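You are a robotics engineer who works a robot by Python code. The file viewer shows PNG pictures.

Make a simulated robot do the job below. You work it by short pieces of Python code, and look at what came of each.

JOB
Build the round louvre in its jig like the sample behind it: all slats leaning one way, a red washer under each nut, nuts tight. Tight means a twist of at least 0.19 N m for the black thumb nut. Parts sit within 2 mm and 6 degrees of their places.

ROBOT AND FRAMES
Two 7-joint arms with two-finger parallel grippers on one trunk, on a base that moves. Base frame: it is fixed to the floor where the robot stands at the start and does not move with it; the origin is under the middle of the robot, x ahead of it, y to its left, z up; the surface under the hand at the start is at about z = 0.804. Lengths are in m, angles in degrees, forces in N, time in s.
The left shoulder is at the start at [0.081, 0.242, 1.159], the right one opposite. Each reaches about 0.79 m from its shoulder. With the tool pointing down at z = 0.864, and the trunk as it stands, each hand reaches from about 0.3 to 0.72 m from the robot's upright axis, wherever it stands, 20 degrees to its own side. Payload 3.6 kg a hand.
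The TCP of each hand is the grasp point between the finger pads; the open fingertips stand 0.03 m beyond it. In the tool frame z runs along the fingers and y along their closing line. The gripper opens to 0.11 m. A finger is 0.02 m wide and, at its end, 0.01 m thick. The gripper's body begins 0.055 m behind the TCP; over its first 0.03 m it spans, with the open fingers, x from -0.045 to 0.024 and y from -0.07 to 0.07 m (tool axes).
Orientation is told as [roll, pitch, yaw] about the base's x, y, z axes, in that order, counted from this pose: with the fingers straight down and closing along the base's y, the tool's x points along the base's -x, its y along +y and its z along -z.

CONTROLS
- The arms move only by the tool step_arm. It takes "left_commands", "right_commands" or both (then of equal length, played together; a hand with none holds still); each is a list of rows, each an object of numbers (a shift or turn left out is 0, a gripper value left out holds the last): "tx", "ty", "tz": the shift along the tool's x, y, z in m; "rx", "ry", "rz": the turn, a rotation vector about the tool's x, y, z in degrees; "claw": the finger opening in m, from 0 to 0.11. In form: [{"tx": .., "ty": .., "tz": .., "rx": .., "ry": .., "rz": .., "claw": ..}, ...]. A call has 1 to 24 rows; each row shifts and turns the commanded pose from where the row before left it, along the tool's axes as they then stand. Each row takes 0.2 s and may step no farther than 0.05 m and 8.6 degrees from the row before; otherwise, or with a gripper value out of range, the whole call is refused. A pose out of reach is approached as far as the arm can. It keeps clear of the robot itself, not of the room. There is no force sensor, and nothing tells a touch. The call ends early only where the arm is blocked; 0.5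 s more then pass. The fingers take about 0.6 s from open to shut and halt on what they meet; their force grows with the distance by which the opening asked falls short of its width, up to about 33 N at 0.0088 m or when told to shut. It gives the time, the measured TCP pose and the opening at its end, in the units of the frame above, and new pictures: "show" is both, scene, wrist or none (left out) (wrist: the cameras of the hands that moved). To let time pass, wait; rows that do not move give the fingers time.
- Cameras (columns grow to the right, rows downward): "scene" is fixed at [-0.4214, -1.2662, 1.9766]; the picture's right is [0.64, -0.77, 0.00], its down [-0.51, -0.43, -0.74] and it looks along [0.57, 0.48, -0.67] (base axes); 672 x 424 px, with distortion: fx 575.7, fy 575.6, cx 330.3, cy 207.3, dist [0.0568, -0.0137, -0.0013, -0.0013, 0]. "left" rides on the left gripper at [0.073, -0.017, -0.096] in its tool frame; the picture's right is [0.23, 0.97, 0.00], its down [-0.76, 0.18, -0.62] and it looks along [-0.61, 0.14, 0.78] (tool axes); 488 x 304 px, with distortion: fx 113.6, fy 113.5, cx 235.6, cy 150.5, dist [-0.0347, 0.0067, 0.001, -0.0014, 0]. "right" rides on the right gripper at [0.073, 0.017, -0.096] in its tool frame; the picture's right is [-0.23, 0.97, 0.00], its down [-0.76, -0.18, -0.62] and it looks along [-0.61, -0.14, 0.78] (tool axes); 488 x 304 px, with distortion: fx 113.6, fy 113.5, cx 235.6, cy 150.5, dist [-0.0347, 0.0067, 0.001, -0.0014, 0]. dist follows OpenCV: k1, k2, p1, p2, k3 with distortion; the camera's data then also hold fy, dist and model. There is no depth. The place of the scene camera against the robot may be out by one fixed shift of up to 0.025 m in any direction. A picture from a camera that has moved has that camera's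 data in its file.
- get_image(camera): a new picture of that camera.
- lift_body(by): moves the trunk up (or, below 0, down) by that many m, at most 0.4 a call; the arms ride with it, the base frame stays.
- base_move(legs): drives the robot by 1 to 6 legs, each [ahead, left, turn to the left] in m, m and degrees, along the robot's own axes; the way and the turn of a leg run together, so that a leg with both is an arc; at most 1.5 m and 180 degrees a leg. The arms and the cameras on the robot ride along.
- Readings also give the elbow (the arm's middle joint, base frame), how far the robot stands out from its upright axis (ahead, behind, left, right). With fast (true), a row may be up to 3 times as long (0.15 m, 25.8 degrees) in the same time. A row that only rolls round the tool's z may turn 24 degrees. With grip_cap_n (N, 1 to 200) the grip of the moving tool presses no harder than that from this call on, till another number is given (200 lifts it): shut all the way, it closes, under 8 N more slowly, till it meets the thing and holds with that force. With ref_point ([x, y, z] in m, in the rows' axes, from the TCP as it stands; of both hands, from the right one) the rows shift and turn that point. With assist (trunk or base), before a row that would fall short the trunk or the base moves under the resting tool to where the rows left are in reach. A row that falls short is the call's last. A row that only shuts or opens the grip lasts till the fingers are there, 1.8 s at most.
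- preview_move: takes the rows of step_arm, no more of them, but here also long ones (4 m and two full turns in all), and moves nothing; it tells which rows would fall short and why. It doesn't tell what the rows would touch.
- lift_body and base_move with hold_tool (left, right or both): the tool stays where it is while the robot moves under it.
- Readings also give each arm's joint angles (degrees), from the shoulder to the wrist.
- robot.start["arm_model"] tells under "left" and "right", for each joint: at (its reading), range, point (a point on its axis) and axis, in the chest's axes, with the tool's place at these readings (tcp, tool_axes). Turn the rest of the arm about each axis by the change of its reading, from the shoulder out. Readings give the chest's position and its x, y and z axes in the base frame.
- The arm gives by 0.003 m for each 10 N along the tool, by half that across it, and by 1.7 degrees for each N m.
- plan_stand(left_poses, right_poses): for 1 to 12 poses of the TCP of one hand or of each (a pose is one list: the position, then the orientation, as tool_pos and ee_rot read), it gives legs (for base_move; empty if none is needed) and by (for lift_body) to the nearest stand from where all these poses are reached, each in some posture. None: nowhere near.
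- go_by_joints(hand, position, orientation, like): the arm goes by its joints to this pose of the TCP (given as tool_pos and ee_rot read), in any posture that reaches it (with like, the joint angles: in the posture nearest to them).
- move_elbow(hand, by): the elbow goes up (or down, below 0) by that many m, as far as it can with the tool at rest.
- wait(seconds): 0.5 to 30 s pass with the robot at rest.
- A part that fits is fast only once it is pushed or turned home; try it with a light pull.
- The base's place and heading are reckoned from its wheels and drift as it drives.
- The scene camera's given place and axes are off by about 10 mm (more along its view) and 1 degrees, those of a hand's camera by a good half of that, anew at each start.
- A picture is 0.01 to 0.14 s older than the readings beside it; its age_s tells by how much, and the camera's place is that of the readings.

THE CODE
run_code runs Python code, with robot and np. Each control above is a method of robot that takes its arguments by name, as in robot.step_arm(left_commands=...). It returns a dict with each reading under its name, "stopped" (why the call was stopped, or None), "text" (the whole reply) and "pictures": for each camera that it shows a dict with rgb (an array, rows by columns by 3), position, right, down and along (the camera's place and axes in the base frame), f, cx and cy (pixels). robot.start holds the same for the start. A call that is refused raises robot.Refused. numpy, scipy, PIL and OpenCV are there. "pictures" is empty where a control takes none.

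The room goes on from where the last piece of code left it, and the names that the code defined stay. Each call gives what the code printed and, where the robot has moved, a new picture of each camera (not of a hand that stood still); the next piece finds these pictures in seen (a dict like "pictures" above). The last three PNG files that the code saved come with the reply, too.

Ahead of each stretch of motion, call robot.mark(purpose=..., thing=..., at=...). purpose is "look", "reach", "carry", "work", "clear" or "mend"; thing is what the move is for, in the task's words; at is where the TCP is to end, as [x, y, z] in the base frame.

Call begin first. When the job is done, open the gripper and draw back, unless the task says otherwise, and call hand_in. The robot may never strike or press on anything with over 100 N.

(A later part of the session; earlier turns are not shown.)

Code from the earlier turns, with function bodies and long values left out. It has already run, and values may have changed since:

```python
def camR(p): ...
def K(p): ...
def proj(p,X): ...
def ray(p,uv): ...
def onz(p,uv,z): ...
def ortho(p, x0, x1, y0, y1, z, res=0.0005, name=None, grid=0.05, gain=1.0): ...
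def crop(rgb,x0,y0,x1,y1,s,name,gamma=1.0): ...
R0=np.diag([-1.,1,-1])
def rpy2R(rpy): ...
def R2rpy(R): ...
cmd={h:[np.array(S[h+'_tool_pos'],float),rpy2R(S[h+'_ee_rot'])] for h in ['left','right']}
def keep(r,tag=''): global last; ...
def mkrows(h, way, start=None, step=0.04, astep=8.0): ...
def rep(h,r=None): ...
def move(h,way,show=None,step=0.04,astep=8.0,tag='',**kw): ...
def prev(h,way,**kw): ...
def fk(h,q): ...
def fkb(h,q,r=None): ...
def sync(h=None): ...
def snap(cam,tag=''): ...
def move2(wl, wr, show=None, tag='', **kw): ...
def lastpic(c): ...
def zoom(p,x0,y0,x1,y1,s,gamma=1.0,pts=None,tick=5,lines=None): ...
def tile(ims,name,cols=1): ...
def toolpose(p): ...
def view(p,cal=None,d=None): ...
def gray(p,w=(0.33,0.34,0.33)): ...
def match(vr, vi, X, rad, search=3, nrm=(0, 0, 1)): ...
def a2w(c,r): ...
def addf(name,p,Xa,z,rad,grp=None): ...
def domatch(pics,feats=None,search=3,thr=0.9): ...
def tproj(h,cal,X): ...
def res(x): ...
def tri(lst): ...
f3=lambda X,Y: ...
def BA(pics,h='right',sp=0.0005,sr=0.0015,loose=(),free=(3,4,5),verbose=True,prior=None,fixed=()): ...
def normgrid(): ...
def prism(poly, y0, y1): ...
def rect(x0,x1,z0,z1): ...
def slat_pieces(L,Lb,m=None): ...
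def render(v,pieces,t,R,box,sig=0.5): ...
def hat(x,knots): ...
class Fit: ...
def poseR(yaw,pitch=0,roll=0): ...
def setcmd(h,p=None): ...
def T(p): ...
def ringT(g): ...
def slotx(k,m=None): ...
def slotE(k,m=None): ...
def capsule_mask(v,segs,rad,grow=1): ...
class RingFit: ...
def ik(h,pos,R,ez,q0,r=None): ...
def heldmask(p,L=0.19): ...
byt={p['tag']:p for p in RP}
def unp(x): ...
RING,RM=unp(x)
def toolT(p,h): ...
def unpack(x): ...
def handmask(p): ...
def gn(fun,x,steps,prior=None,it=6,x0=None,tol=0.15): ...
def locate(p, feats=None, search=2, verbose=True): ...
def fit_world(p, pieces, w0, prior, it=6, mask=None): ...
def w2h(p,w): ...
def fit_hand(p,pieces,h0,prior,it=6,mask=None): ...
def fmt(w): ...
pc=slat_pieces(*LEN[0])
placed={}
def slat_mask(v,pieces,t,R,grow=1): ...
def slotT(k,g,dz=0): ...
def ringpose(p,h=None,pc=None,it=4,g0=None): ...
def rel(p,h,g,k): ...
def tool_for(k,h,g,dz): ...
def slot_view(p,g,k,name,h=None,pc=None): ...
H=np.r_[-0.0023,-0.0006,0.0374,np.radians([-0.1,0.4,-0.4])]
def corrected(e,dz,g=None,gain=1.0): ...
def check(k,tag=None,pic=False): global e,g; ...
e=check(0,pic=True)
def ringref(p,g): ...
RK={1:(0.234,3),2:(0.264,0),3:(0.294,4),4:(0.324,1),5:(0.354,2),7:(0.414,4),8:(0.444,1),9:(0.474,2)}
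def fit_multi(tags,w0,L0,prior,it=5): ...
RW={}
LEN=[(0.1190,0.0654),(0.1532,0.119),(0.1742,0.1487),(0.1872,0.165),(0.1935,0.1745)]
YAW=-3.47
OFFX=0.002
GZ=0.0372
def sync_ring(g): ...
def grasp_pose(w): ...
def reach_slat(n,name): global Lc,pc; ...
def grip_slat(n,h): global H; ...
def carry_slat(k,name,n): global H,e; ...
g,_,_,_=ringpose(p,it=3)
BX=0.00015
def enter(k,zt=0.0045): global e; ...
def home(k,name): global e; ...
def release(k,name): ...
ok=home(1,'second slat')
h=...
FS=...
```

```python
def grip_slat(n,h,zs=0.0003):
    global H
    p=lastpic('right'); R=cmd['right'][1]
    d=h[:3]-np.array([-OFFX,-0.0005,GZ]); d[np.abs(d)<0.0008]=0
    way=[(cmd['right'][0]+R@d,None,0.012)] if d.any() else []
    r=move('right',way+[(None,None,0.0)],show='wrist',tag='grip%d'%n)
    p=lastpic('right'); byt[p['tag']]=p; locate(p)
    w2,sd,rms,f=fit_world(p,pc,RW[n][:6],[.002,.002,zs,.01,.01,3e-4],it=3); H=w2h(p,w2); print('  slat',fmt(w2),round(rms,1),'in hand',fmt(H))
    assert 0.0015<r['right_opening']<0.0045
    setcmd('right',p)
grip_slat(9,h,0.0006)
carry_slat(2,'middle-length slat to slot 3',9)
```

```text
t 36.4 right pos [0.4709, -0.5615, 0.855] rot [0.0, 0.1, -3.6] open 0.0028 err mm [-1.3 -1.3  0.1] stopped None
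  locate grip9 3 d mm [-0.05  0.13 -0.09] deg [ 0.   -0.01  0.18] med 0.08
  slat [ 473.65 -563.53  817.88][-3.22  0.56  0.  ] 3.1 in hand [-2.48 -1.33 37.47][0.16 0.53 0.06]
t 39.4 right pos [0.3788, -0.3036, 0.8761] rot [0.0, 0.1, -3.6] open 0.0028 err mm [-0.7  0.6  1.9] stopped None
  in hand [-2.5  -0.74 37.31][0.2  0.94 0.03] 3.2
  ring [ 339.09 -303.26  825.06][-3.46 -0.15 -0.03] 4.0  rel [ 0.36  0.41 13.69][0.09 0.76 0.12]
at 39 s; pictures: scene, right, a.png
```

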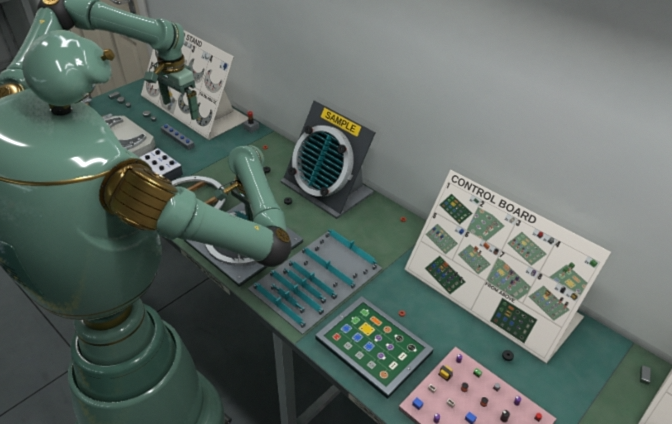

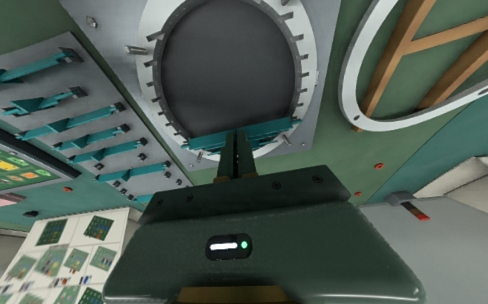

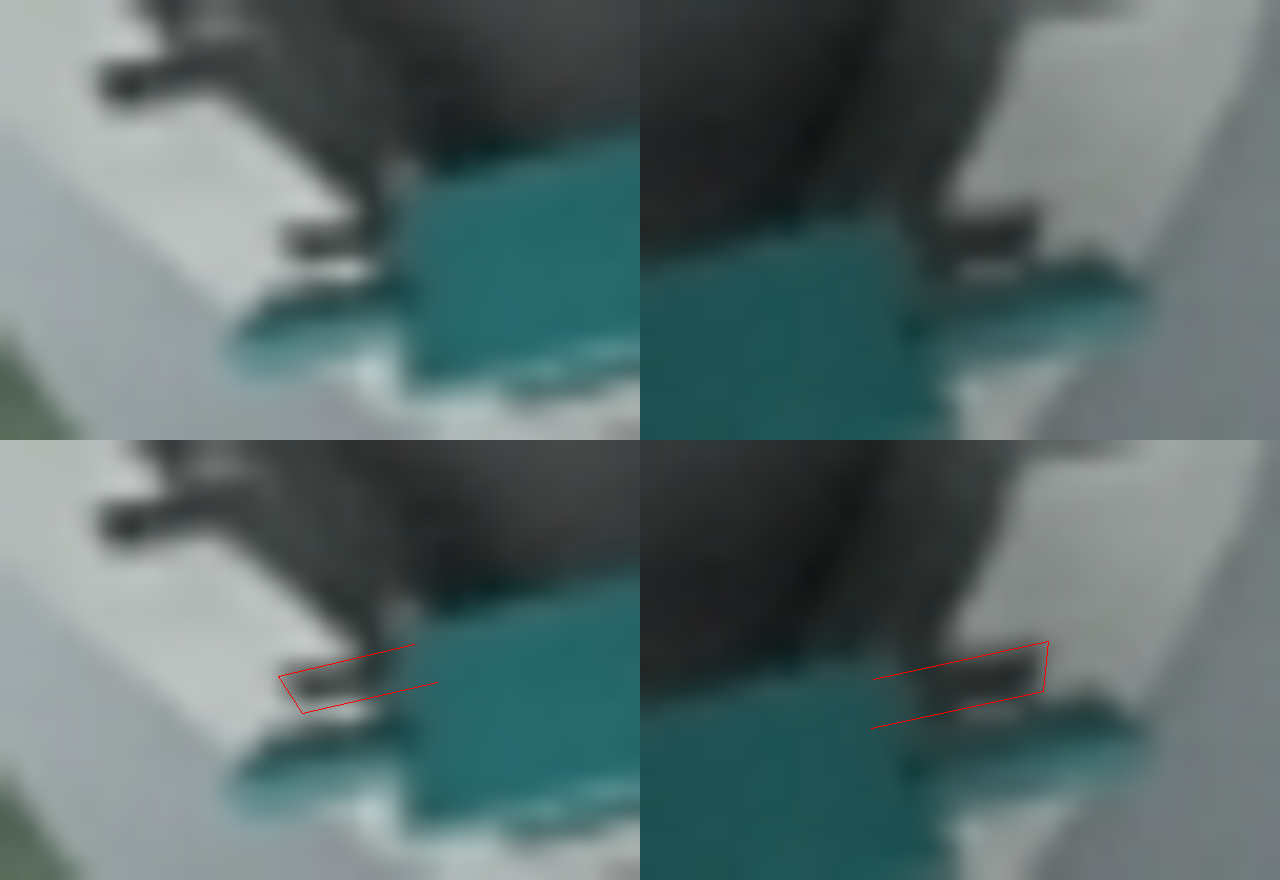

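```python
def carry_slat(k,name,n,pre=None):
    global H,e
    tt,Rt=tool_for(k,H*[1,0,1,1,1,1]+[0,-0.0007,0,0,0,0],RING,0.0115); p0=cmd['right'][0].copy(); tt=tt+[0.0002,0,0]
    robot.mark(purpose='carry',thing=name,at=[float(a) for a in tt])
    d=tt-p0; d[2]=0; u=d/np.linalg.norm(d); zc=0.914
    a=p0+u*0.035; a[2]=zc; b=tt+[0,-0.02,0]; b[2]=zc; c=tt.copy(); c[2]=0.90
    r=move('right',(pre or [(p0+[0,0,0.012],None,None,0.012),(p0+[0,0,0.035],None)])+[(a,Rt),(b,Rt,None,0.045),(c,Rt),(tt,Rt,None,0.01)],show='wrist',tag='hov%d'%k)
    assert np.linalg.norm(np.array(r['right_tool_pos'])-tt)<0.005, r['text']
    p=lastpic('right'); byt[p['tag']]=p
    h,sd,rms,f2=fit_hand(p,pc,H,[.001,.001,0.0001,.006,.005,.002],it=3); print('  in hand',fmt(h),round(rms,1))
    H=H+(h-H)*[0.6,0.85,0.5,0.6,0,0.5]
    e=check(k,pic=True)
def place(k,name):
    if not enter(k): print('NOT ENTERED'); return False
    if not home(k,name): print('NOT HOME'); return False
    release(k,name); return True
H[1]=-0.0008; e=rel(lastpic('right'),H,g,2); print(fmt(e))
ok=place(2,'third slat')
```

```text
[ 0.36  0.65 13.69][0.09 0.76 0.12]
t 40.3 right pos [0.3786, -0.3055, 0.8668] rot [0.0, 0.0, -3.6] open 0.0028 err mm [-0.6 -0.7  1.8] stopped None
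  ring [ 338.61 -303.19  824.2 ][-3.41 -0.21  0.02] 4.0  rel [ 0.63 -0.58  4.82][0.08 0.72 0.06]
t 41.2 right pos [0.3795, -0.3034, 0.8605] rot [0.0, 0.0, -3.6] open 0.0028 err mm [0.5 1.  2.2] stopped None
  ring [ 338.83 -302.53  824.8 ][-3.47 -0.11  0.09] 4.1  rel [ 0.22  0.37 -2.24][0.09 0.6  0.01]
t 42.5 right pos [0.3787, -0.3044, 0.9041] rot [0.0, -0.1, -3.5] open 0.0179 err mm [-0.3  0.   0.8] stopped None
at 42 s; pictures: scene, right, a.png, b.png
```

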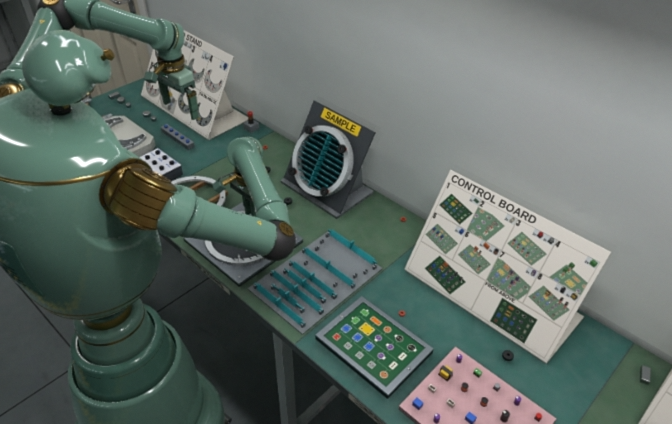

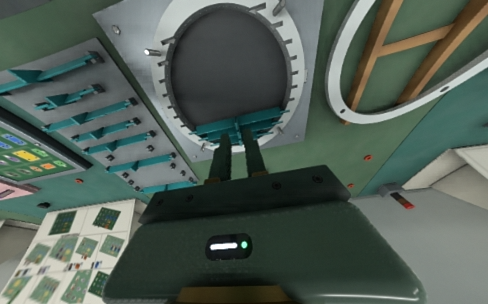

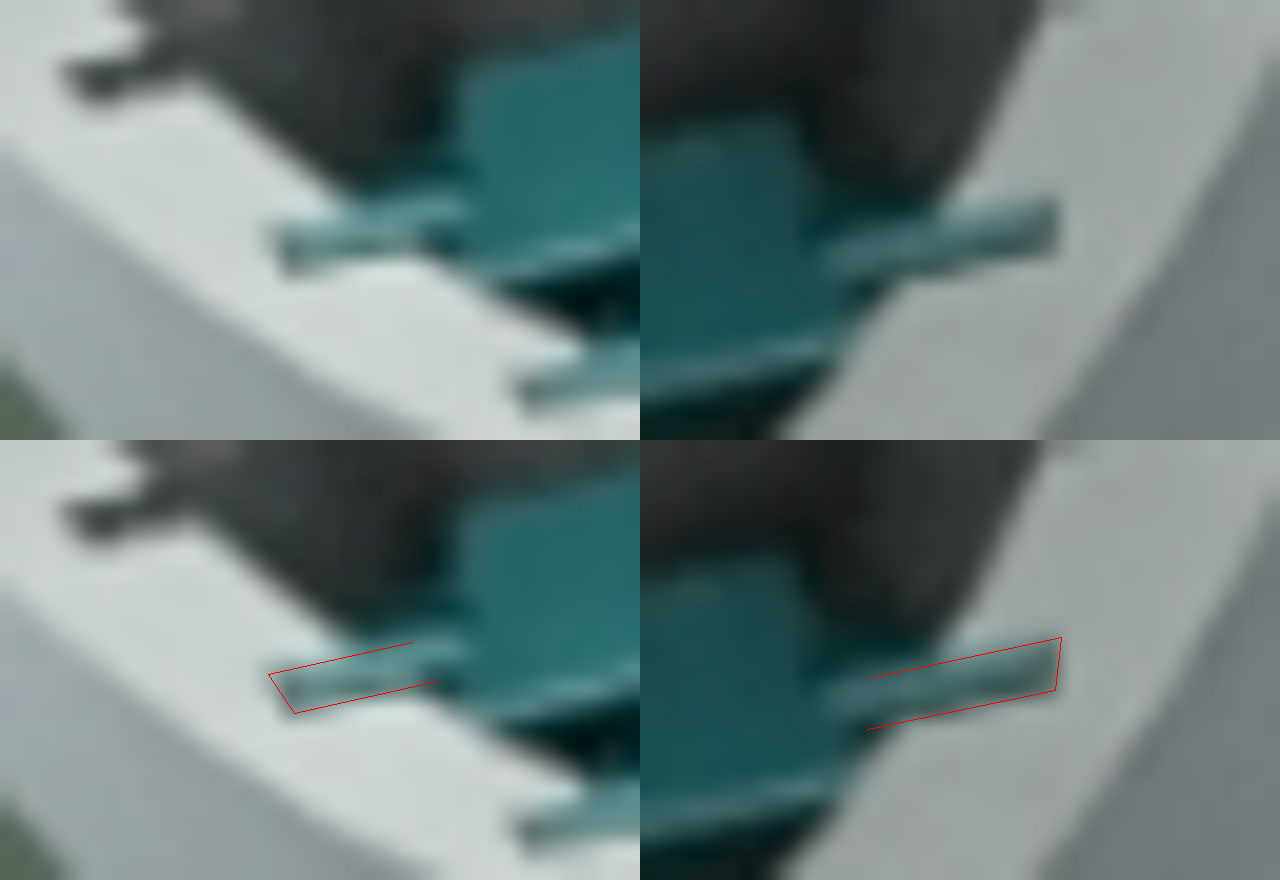

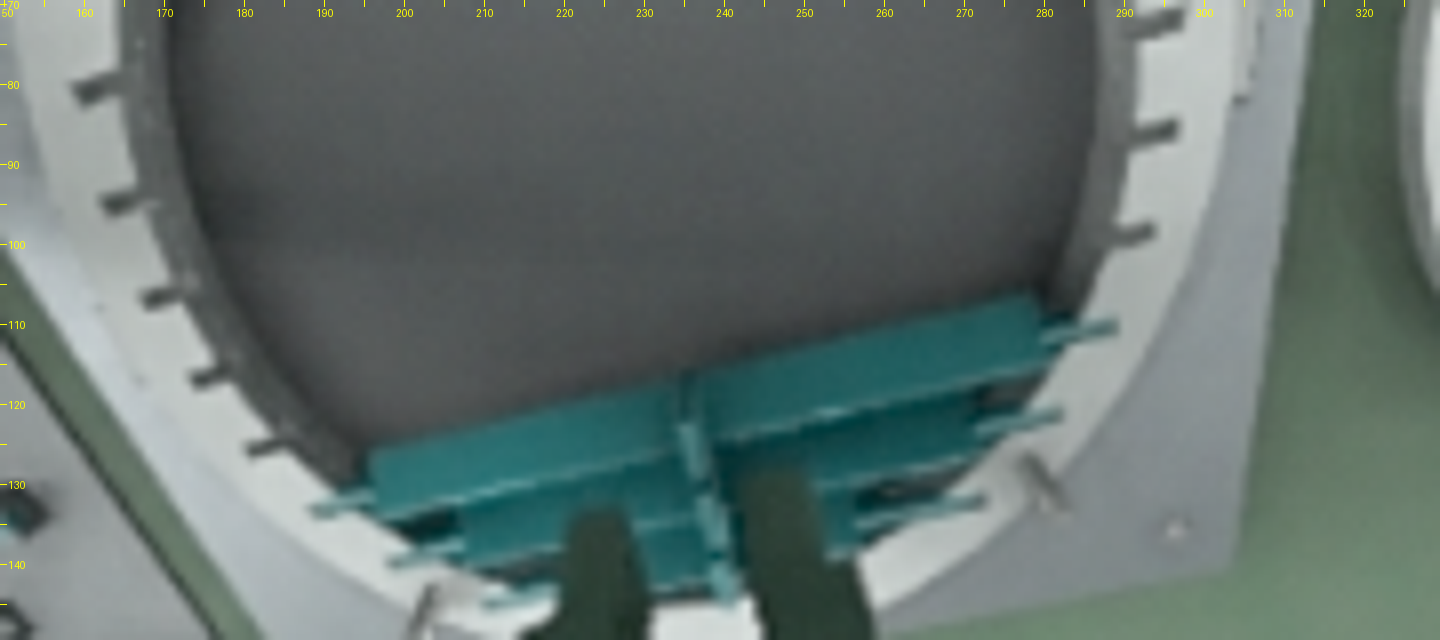

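```python
robot.mark(purpose='reach',thing='loose long slat behind its forks',at=[0.525,-0.557,0.885])
r=move('right',[([0.50,-0.52,0.90],[0.2,0,YAW],None,0.045),([0.525,-0.557,0.885],[0.2,4,YAW],0.02,0.03)],show='both',tag='over10')
print(r['right_joint angles'],r['right_elbow'])
p=lastpic('right'); byt['over10']=p; locate(p)
for pit in (0.1,0.35):
    x,sd,rms,FS=fit_multi(['over10','at9','at8','carry6','up1'],[0.5175,-0.5574,0.815,np.radians(-3.8),pit,0],LEN[3],[.004,.004,.004,.02,.3,.02,.0002,.0002],it=5)
    print(fmt(x[:6]),fmt(sd[:6]),rms)
tile([zoom(p,160,90,320,160,9,0.7),FS[0].show(9)],'a.png')
```

```text
t 44.6 right pos [0.5244, -0.556, 0.8868] rot [0.3, 3.7, -3.3] open 0.0199 err mm [-0.6  1.   1.8] stopped None
[58.5, 34.2, -39.9, 57.2, 91.7, -118.7, 51.8] [0.2492, -0.5778, 1.0836]
  locate over10 2 d mm [-1.01 -0.12  0.38] deg [0.09 0.05 0.24] med 0.059
[ 515.42 -556.99  816.86][-4.03  6.09  0.07] [0.06 0.09 0.1 ][0.05 0.4  0.08] 3.611179092321047
[ 517.25 -557.06  815.5 ][-4.03 21.36  0.07] [0.08 0.1  0.11][0.09 0.59 0.1 ] 3.74656719091145
at 45 s; pictures: scene, right, a.png
```

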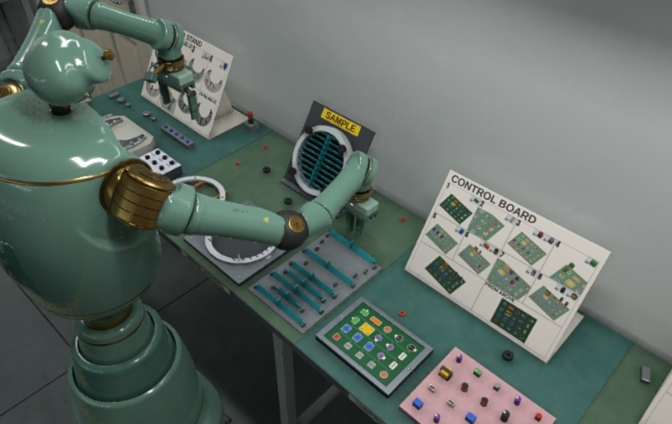

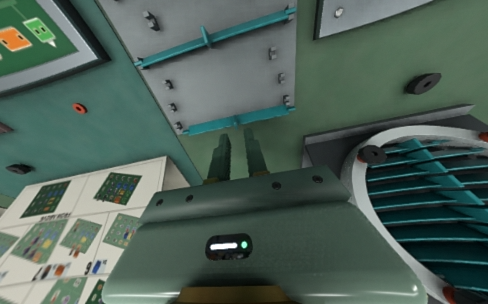

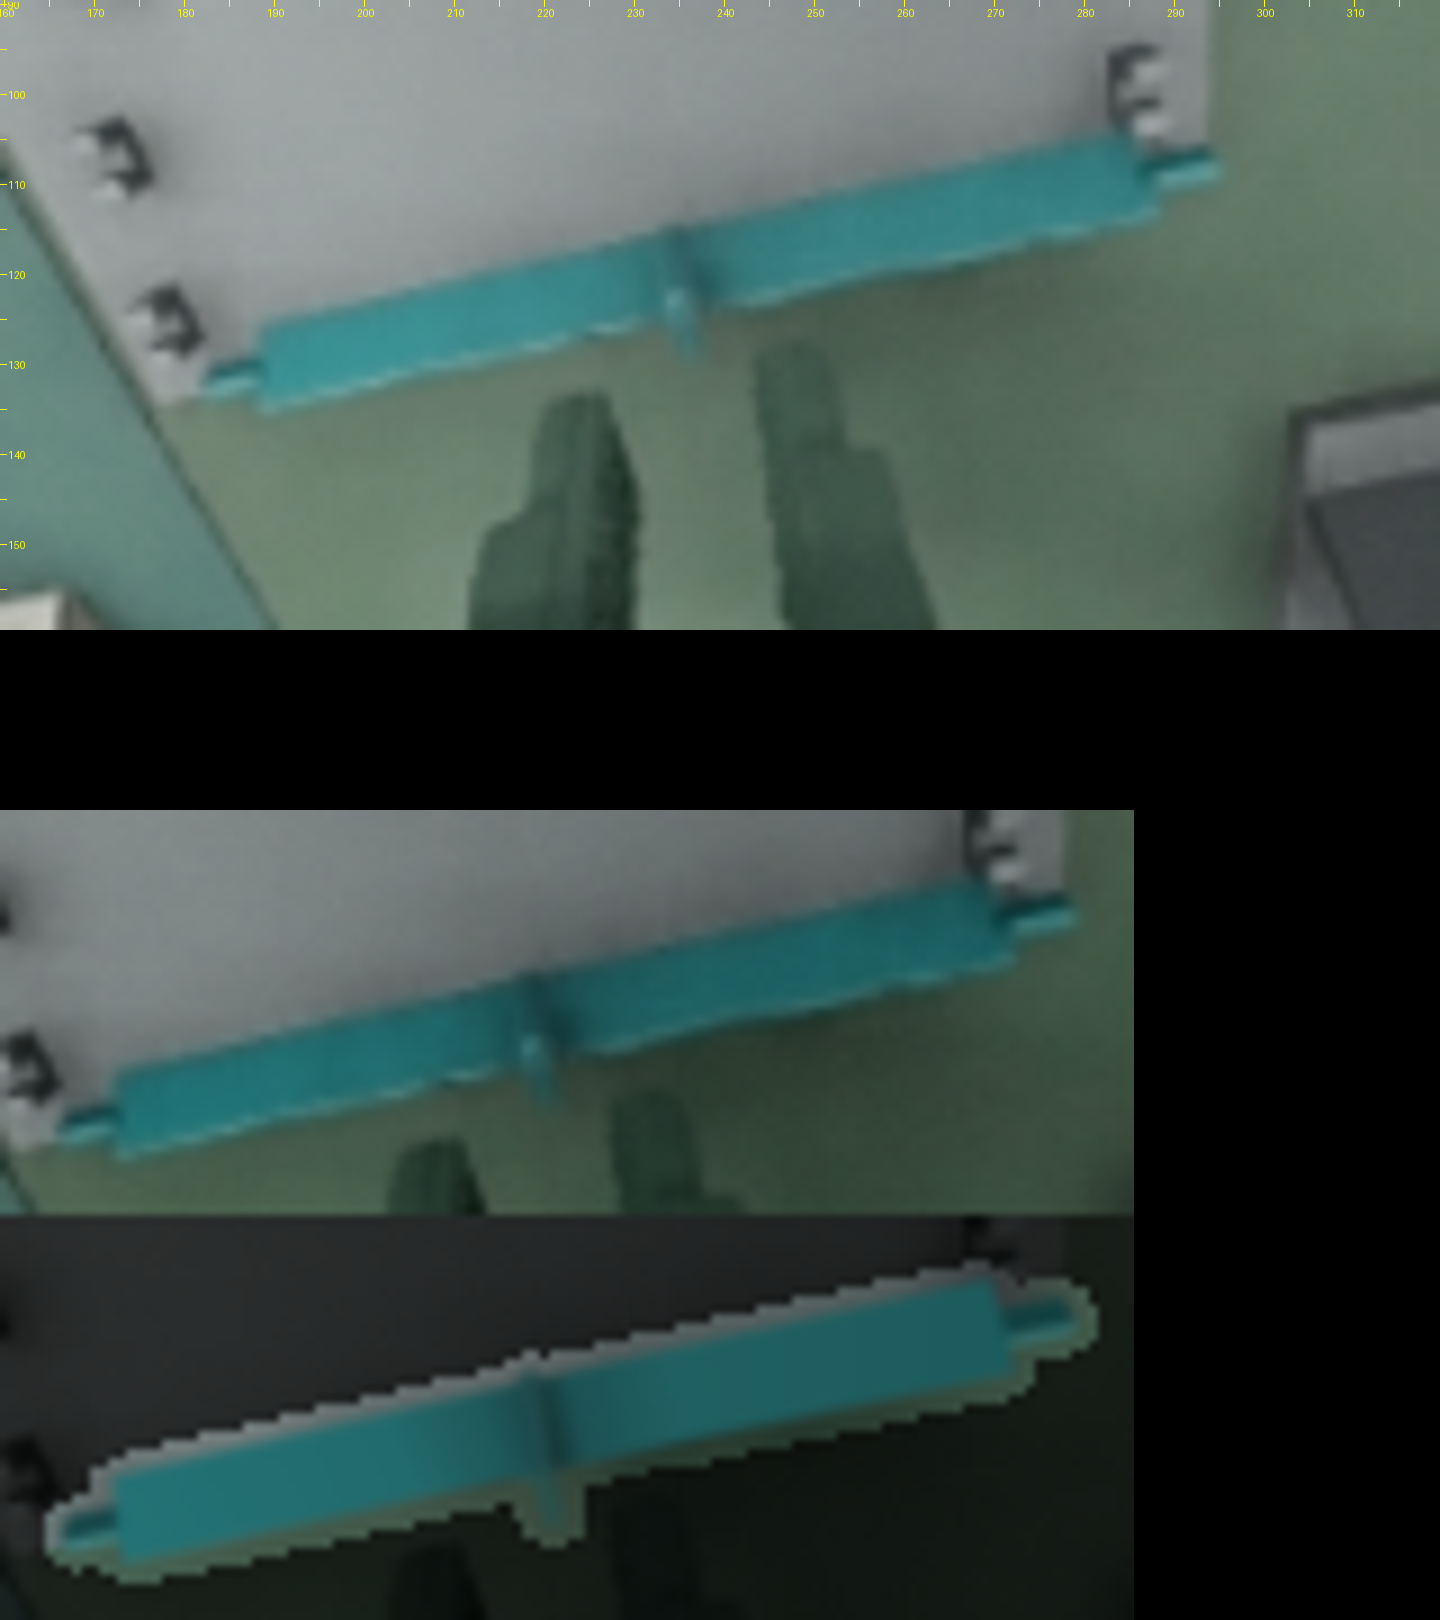

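```python
p=byt['over10']; v=view(p); pcs=slat_pieces(*LEN[3]); ims=[]
for pit in (3,7,11,15,20):
    w,sd,rms,f=fit_world(p,pcs,[0.5155+pit*1e-4,-0.557,0.8165,np.radians(-4),np.radians(pit),0],[.004,.004,.003,.02,1e-5,.003],it=5)
    t,R=w[:3],poseR(*w[3:]); L=[proj(v,F[[0,1,2,3,0]]@R.T+t) for F in (pcs[2][0][0],pcs[2][0][3],pcs[4][0][0])]
    r0=f.pred-f.I; print(pit,fmt(w),round(rms,2),np.sqrt((r0**2).mean()).round(2),'lowest',min((np.concatenate(q[0])@R.T+t)[:,2].min() for q in pcs).round(4))
    ims.append(zoom(p,225,110,247,134,14,0.7,lines=L,tick=0))
ims.append(zoom(p,225,110,247,134,14,0.7,tick=0))
tile(ims,'a.png',3)
```

```text
3 [ 515.42 -557.05  816.17][-4.07  3.   -0.02] 3.26 5.17 lowest 0.8043
7 [ 515.71 -557.06  815.73][-4.06  7.   -0.06] 3.19 5.38 lowest 0.8035
11 [ 516.09 -557.12  815.22][-4.06 11.   -0.09] 3.25 5.6 lowest 0.8027
15 [ 516.64 -557.2   814.44][-4.02 15.   -0.05] 3.37 5.9 lowest 0.8016
20 [ 517.38 -557.33  813.93][-4.01e+00  2.00e+01  1.00e-02] 3.48 6.49 lowest 0.8009
at 45 s; pictures: a.png
```

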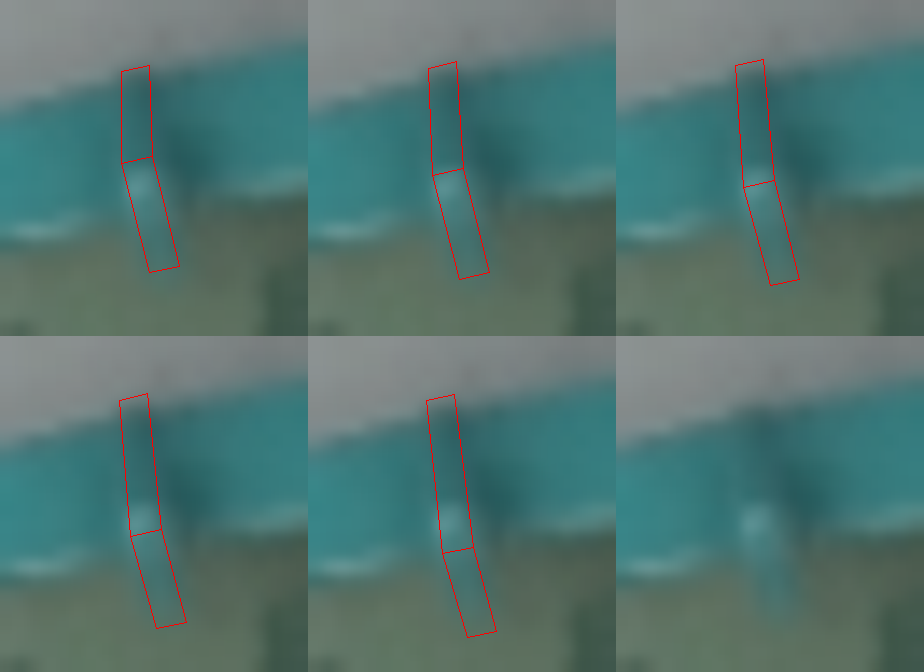

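```python
RK[10]=(0.5157,3); RW[10]=np.r_[0.5156,-0.55705,0.8158,np.radians(-4.06),np.radians(6.3),0,LEN[3]]
Lc=LEN[3]; pc=slat_pieces(*Lc)
setcmd('right',p)
t,R=grasp_pose(RW[10]); print(t,R2rpy(R))
robot.mark(purpose='reach',thing='loose long slat, by its fin',at=[float(a) for a in t])
r=move('right',[(t+[0.0015,0,0.014],R,None,0.02),(t,R,None,0.008)],show='wrist',tag='at10')
p=lastpic('right'); byt['at10']=p
w2,sd,rms,f=fit_world(p,pc,RW[10][:6],[.002,.002,.002,.01,.02,.003],it=4); h=w2h(p,w2); print('  slat',fmt(w2),round(rms,1),'in hand',fmt(h))
tile([zoom(p,160,105,320,165,9,0.7)],'a.png')
```

```text
[ 0.51772434 -0.55669953  0.85299482] [ 0.2   6.3  -4.06]
t 45.8 right pos [0.5181, -0.5577, 0.8522] rot [0.4, 6.4, -4.4] open 0.0199 err mm [ 0.4 -1.  -0.8] stopped None
  slat [ 517.58 -557.26  815.33][-4.21  8.93 -0.08] 3.6 in hand [-2.67e+00 -1.00e-02  3.67e+01][ 0.11  2.56 -0.44]
at 46 s; pictures: scene, right, a.png
```

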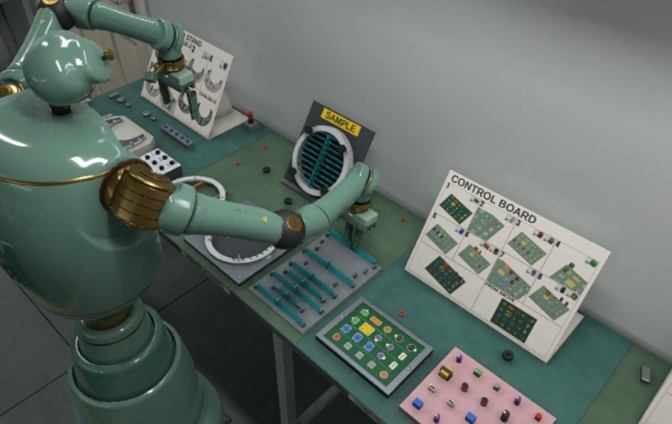

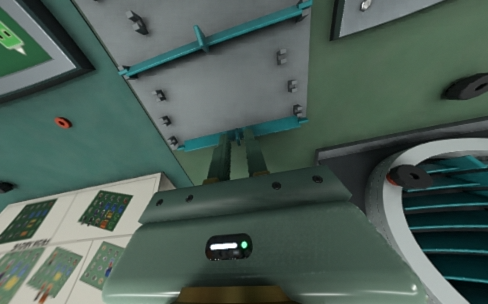

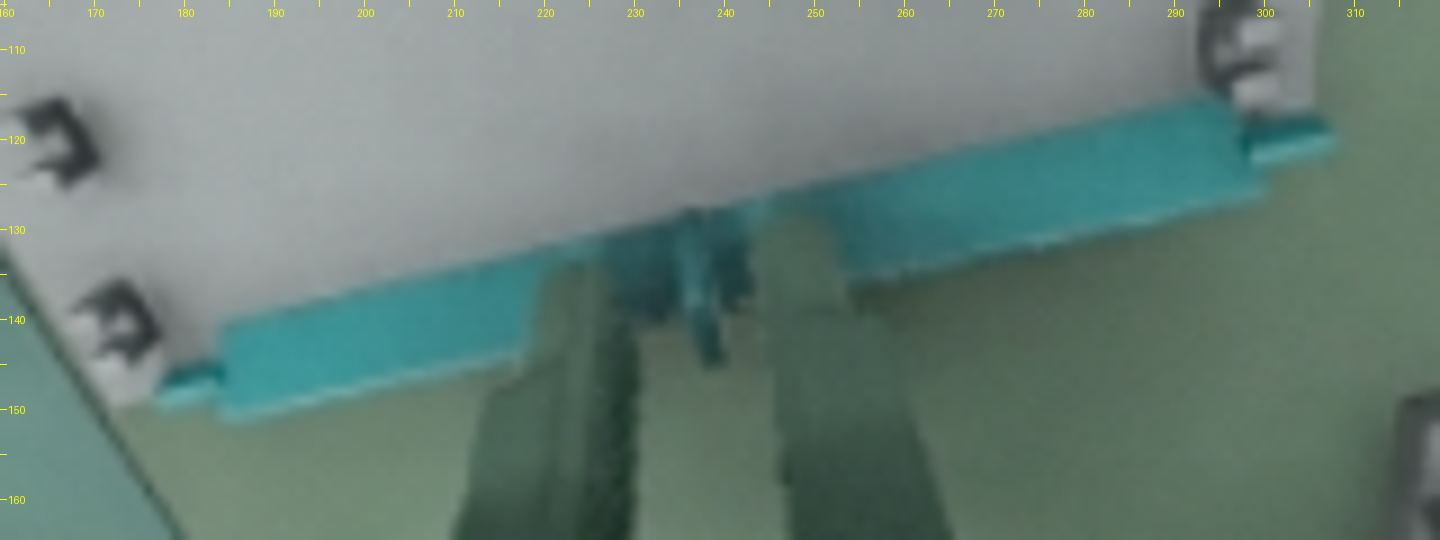

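```python
def tool_for(k,h,g,dz):
    ts,Rs=slotT(k,g,dz); pit=h[4]-np.radians(0.5) if abs(h[4])>np.radians(1.8) else 0
    Rt=Rs@(R0@poseR(h[3],pit,h[5])).T; return ts-Rt@h[:3],Rt
r=move('right',[(None,None,0.0)],show='wrist',tag='grip10')
p=lastpic('right'); byt['grip10']=p
H,sd,rms,f=fit_hand(p,pc,h,[.001,.001,.001,.006,.03,.002],it=4); print(fmt(H),fmt(sd),rms)
assert 0.0015<r['right_opening']<0.0045
setcmd('right',p); p0=cmd['right'][0].copy()
carry_slat(3,'long slat to slot 4',10,pre=[(p0+[0.002,0,0.012],None,None,0.012),(p0+[0.002,0,0.035],None)])
```

```text
t 46.4 right pos [0.5169, -0.5572, 0.8524] rot [0.0, 6.8, -4.4] open 0.0026 err mm [-0.8 -0.5 -0.6] stopped None
[-3.38 -0.26 36.31][-0.55  1.68 -0.36] [0.08 0.13 0.13][0.07 0.43 0.11] 3.5120977388648136
t 49.8 right pos [0.3624, -0.3041, 0.8714] rot [0.3, -0.2, -3.2] open 0.0026 err mm [ 0.8 -0.  -1.1] stopped None
  in hand [-3.45  0.04 36.27][-0.51  2.12 -0.28] 3.4
  ring [ 338.69 -302.81  825.18][-3.44 -0.21 -0.04] 4.0  rel [ 1.79  0.15 10.13][-0.25  1.7   0.01]
at 50 s; pictures: scene, right, a.png
```

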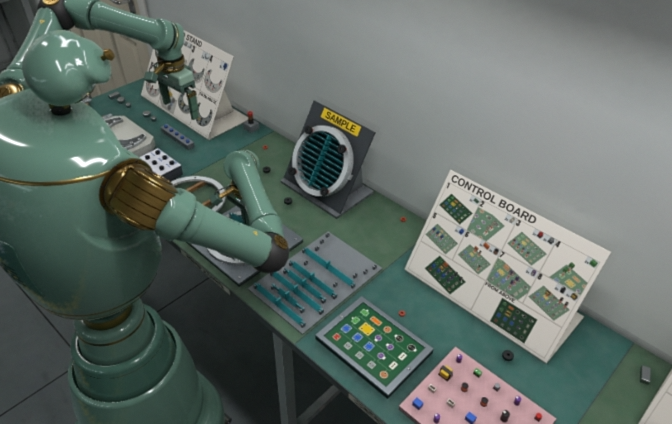

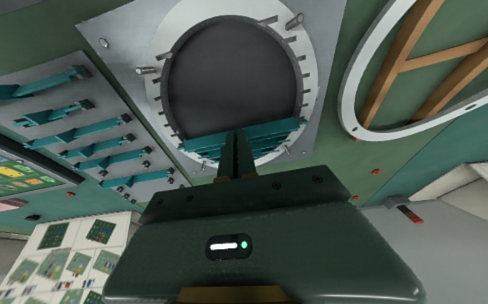

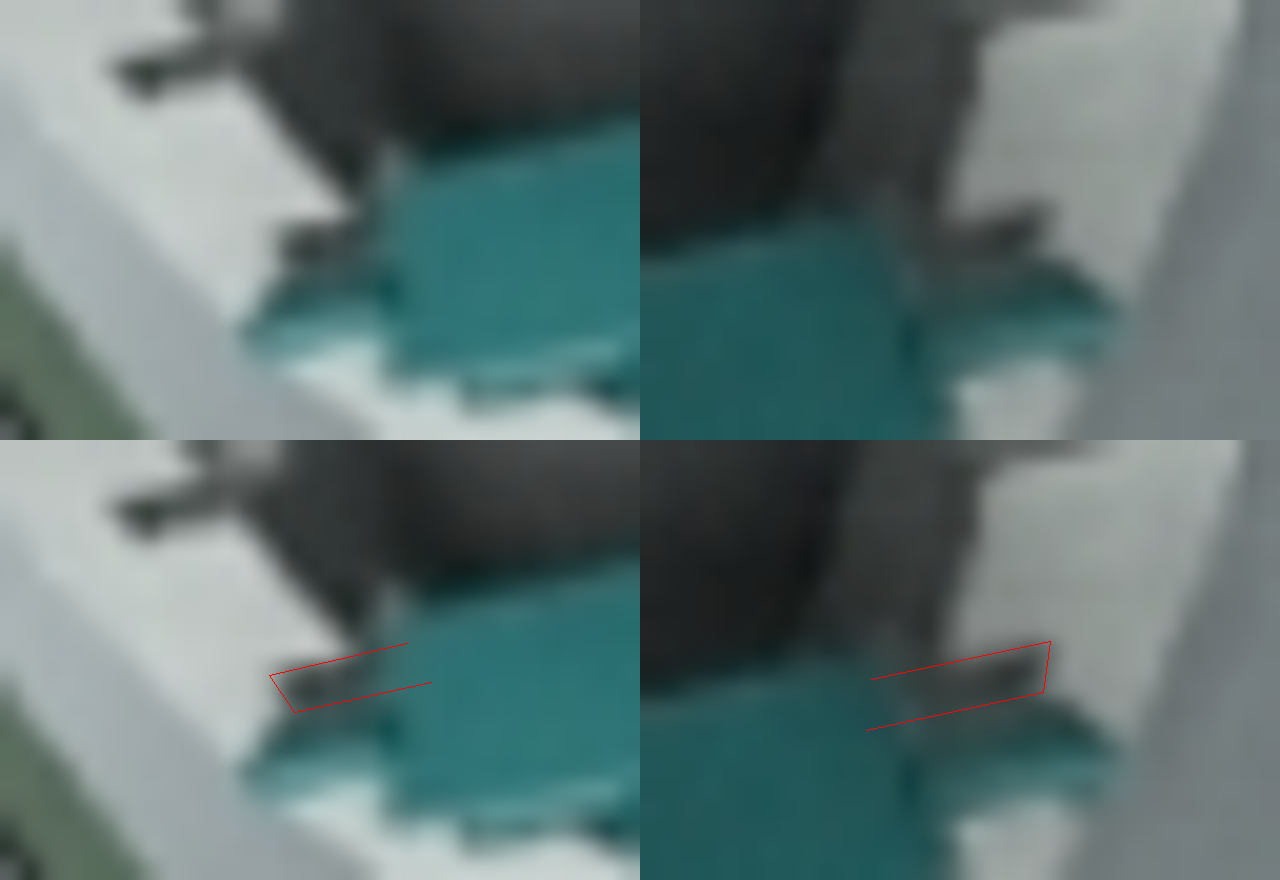

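```python
def trim(k):
    global e
    for i in range(2):
        if abs(e[0]-BX)<0.0008 and abs(e[1])<0.0009 and abs(e[3])<np.radians(0.3): break
        e2=e.copy(); e2[0]-=BX
        r=move('right',[corrected(e2,min(0,0.0092-e[2]))],show='wrist',tag='trim%d'%k); e=check(k,pic=True)
def place(k,name):
    trim(k)
    if not enter(k): print('NOT ENTERED'); return False
    if not home(k,name): print('NOT HOME'); return False
    release(k,name); return True
BX=0.0003
ok=place(3,'fourth slat')
BX=0.0002
```

```text
t 50.5 right pos [0.3594, -0.304, 0.8709] rot [0.3, -0.2, -2.6] open 0.0026 err mm [-0.7  0.1 -0.7] stopped None
  ring [ 338.79 -303.19  824.95][-3.42 -0.23 -0.01] 4.3  rel [-0.26  0.85  9.3 ][ 0.27  1.72 -0.03]
t 51.3 right pos [0.3613, -0.3041, 0.8656] rot [0.3, -0.2, -3.2] open 0.0026 err mm [ 0.7  0.9 -1.2] stopped None
  ring [ 339.29 -303.37  824.54][-3.44 -0.23  0.01] 3.9  rel [ 0.39 -0.21  4.08][-0.21  1.75 -0.02]
t 52.1 right pos [0.3607, -0.3051, 0.8602] rot [0.2, -0.3, -3.2] open 0.0026 err mm [ 0.2 -0.2 -0.7] stopped None
  ring [ 338.31 -303.86  824.76][-3.47 -0.25 -0.07] 4.1  rel [ 0.59 -0.21 -0.81][-0.21  1.67 -0.07]
t 53.4 right pos [0.3607, -0.3061, 0.9056] rot [0.2, -0.3, -3.2] open 0.0177 err mm [ 0.2 -1.2 -0.3] stopped None
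at 53 s; pictures: scene, right, a.png, b.png
```

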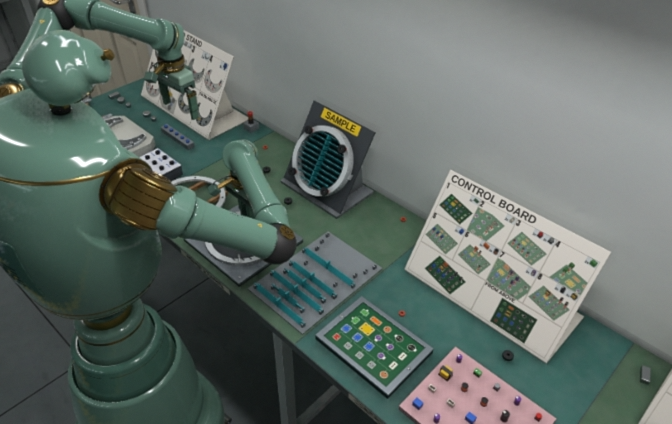

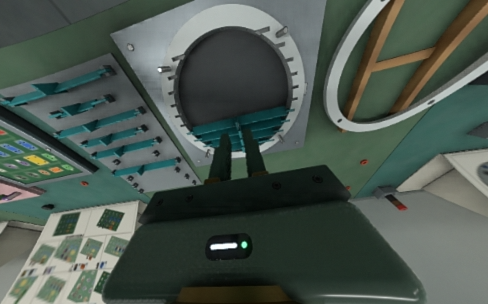

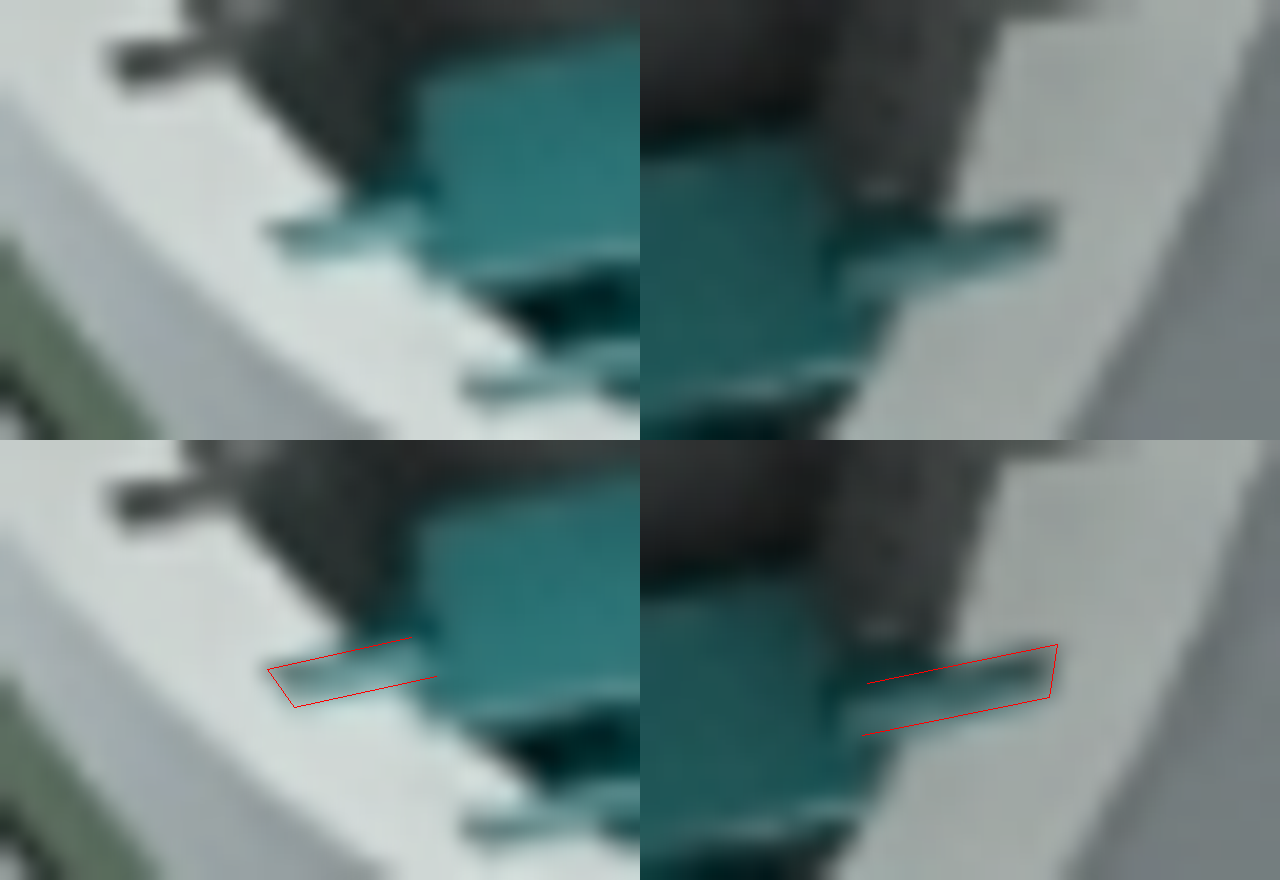

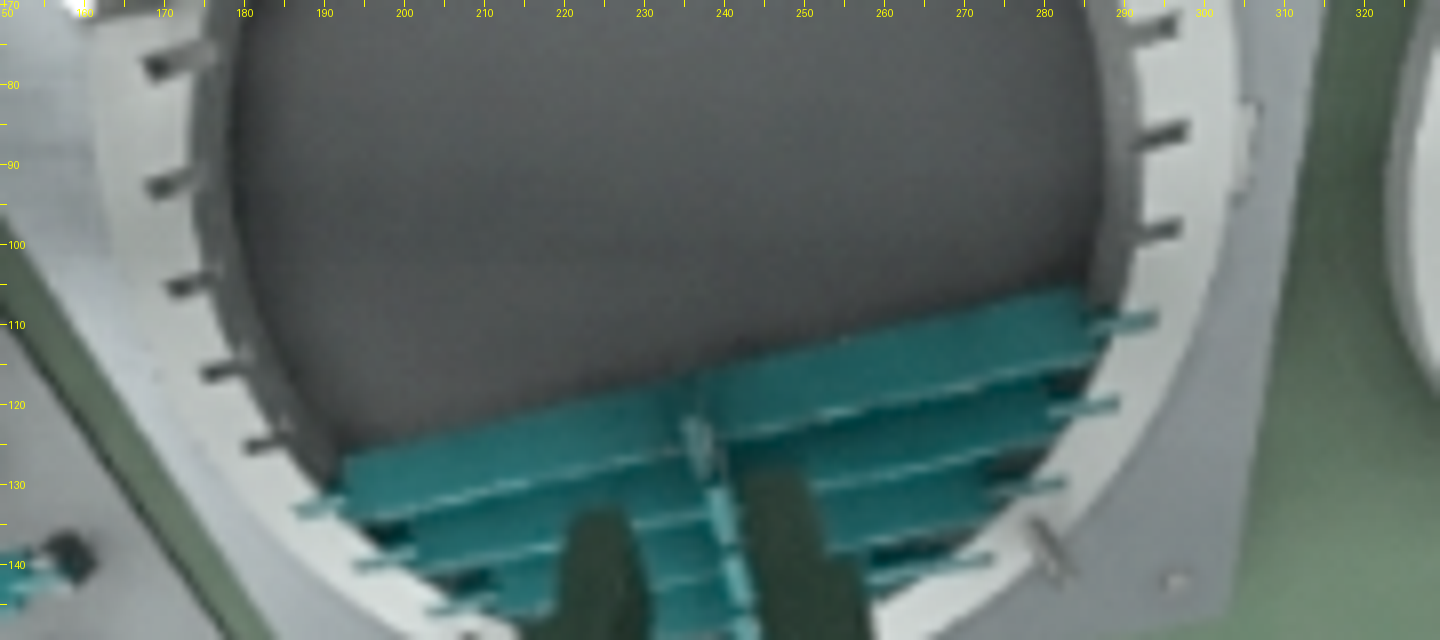

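```python
_corr=corrected
def corrected(e,dz,g=None,gain=0.8):
    e=e.copy(); e[3]*=0.75
    return _corr(e,dz,g,gain)
def do_slat(n,k,what,ordn):
    h=reach_slat(n,what+', by its fin')
    assert np.abs(h[:3]-np.array([-OFFX,-0.0005,GZ])).max()<0.004
    grip_slat(n,h); carry_slat(k,what+' to slot %d'%(k+1),n)
    return place(k,ordn+' slat')
ok=do_slat(7,4,'longest slat','fifth'); print(ok)
```

```text
t 55.6 right pos [0.4126, -0.5576, 0.8531] rot [0.3, -0.1, -3.0] open 0.0177 err mm [ 0.3  0.5 -1.8] stopped None
  locate at7 12 d mm [ 0.19  0.21 -0.04] deg [-0.02 -0.    0.02] med 0.034
  slat [ 414.15 -558.45  817.7 ][-3.47  0.2   0.  ] 3.4 in hand [-0.73 -0.78 35.28][-0.47  0.3  -0.28]
t 56.3 right pos [0.4118, -0.556, 0.8549] rot [0.3, -0.1, -3.2] open 0.0029 err mm [ 0.7  2.  -1.9] stopped None
  locate grip7 12 d mm [-0.2  -0.01 -0.17] deg [-0.   -0.02  0.04] med 0.048
  slat [ 414.03 -558.35  818.2 ][-3.36  0.97  0.  ] 3.4 in hand [-2.17 -1.11 37.39][-0.19  1.14 -0.26]
t 59.3 right pos [0.3446, -0.3024, 0.8758] rot [0.2, -0.1, -3.3] open 0.0027 err mm [-1.3  0.6  2.2] stopped None
  in hand [-2.03 -0.4  37.17][ 0.01  1.29 -0.28] 3.2
  ring [ 339.34 -303.    825.37][-3.45 -0.24 -0.08] 4.1  rel [-0.88  0.25 12.4 ][0.09 1.26 0.07]
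t 59.7 right pos [0.3446, -0.3022, 0.8719] rot [0.3, -0.1, -3.2] open 0.0027 err mm [-2.1  1.1  1.5] stopped None
  ring [ 338.92 -303.34  824.92][-3.46 -0.27 -0.06] 4.0  rel [0.18 1.15 8.74][0.17 1.3  0.07]
t 60.2 right pos [0.3452, -0.3031, 0.872] rot [0.2, -0.1, -3.8] open 0.0027 err mm [-1.5  1.1  1.6] stopped None
  ring [ 338.99 -303.36  825.36][-3.49 -0.19 -0.16] 4.2  rel [ 0.61 -0.18  9.42][-0.37  1.22  0.09]
t 61.1 right pos [0.3463, -0.3025, 0.8676] rot [0.2, -0.1, -3.3] open 0.0027 err mm [-0.1  1.5  2.1] stopped None
  ring [ 339.35 -303.59  825.13][-3.37 -0.29 -0.03] 4.1  rel [1.2  0.31 4.54][-0.01  1.3  -0.02]
t 62.0 right pos [0.3441, -0.3031, 0.8613] rot [0.3, -0.1, -3.3] open 0.0027 err mm [-1.6  1.1  2.2] stopped None
  ring [ 338.56 -303.8   826.03][-3.36 -0.24 -0.08] 4.2  rel [ 0.33  0.35 -2.06][-0.03  1.26  0.05]
t 63.3 right pos [0.3448, -0.3041, 0.9041] rot [0.2, -0.2, -3.4] open 0.0177 err mm [-0.9  0.1 -0. ] stopped None
True
at 63 s; pictures: scene, right, a.png, b.png
```

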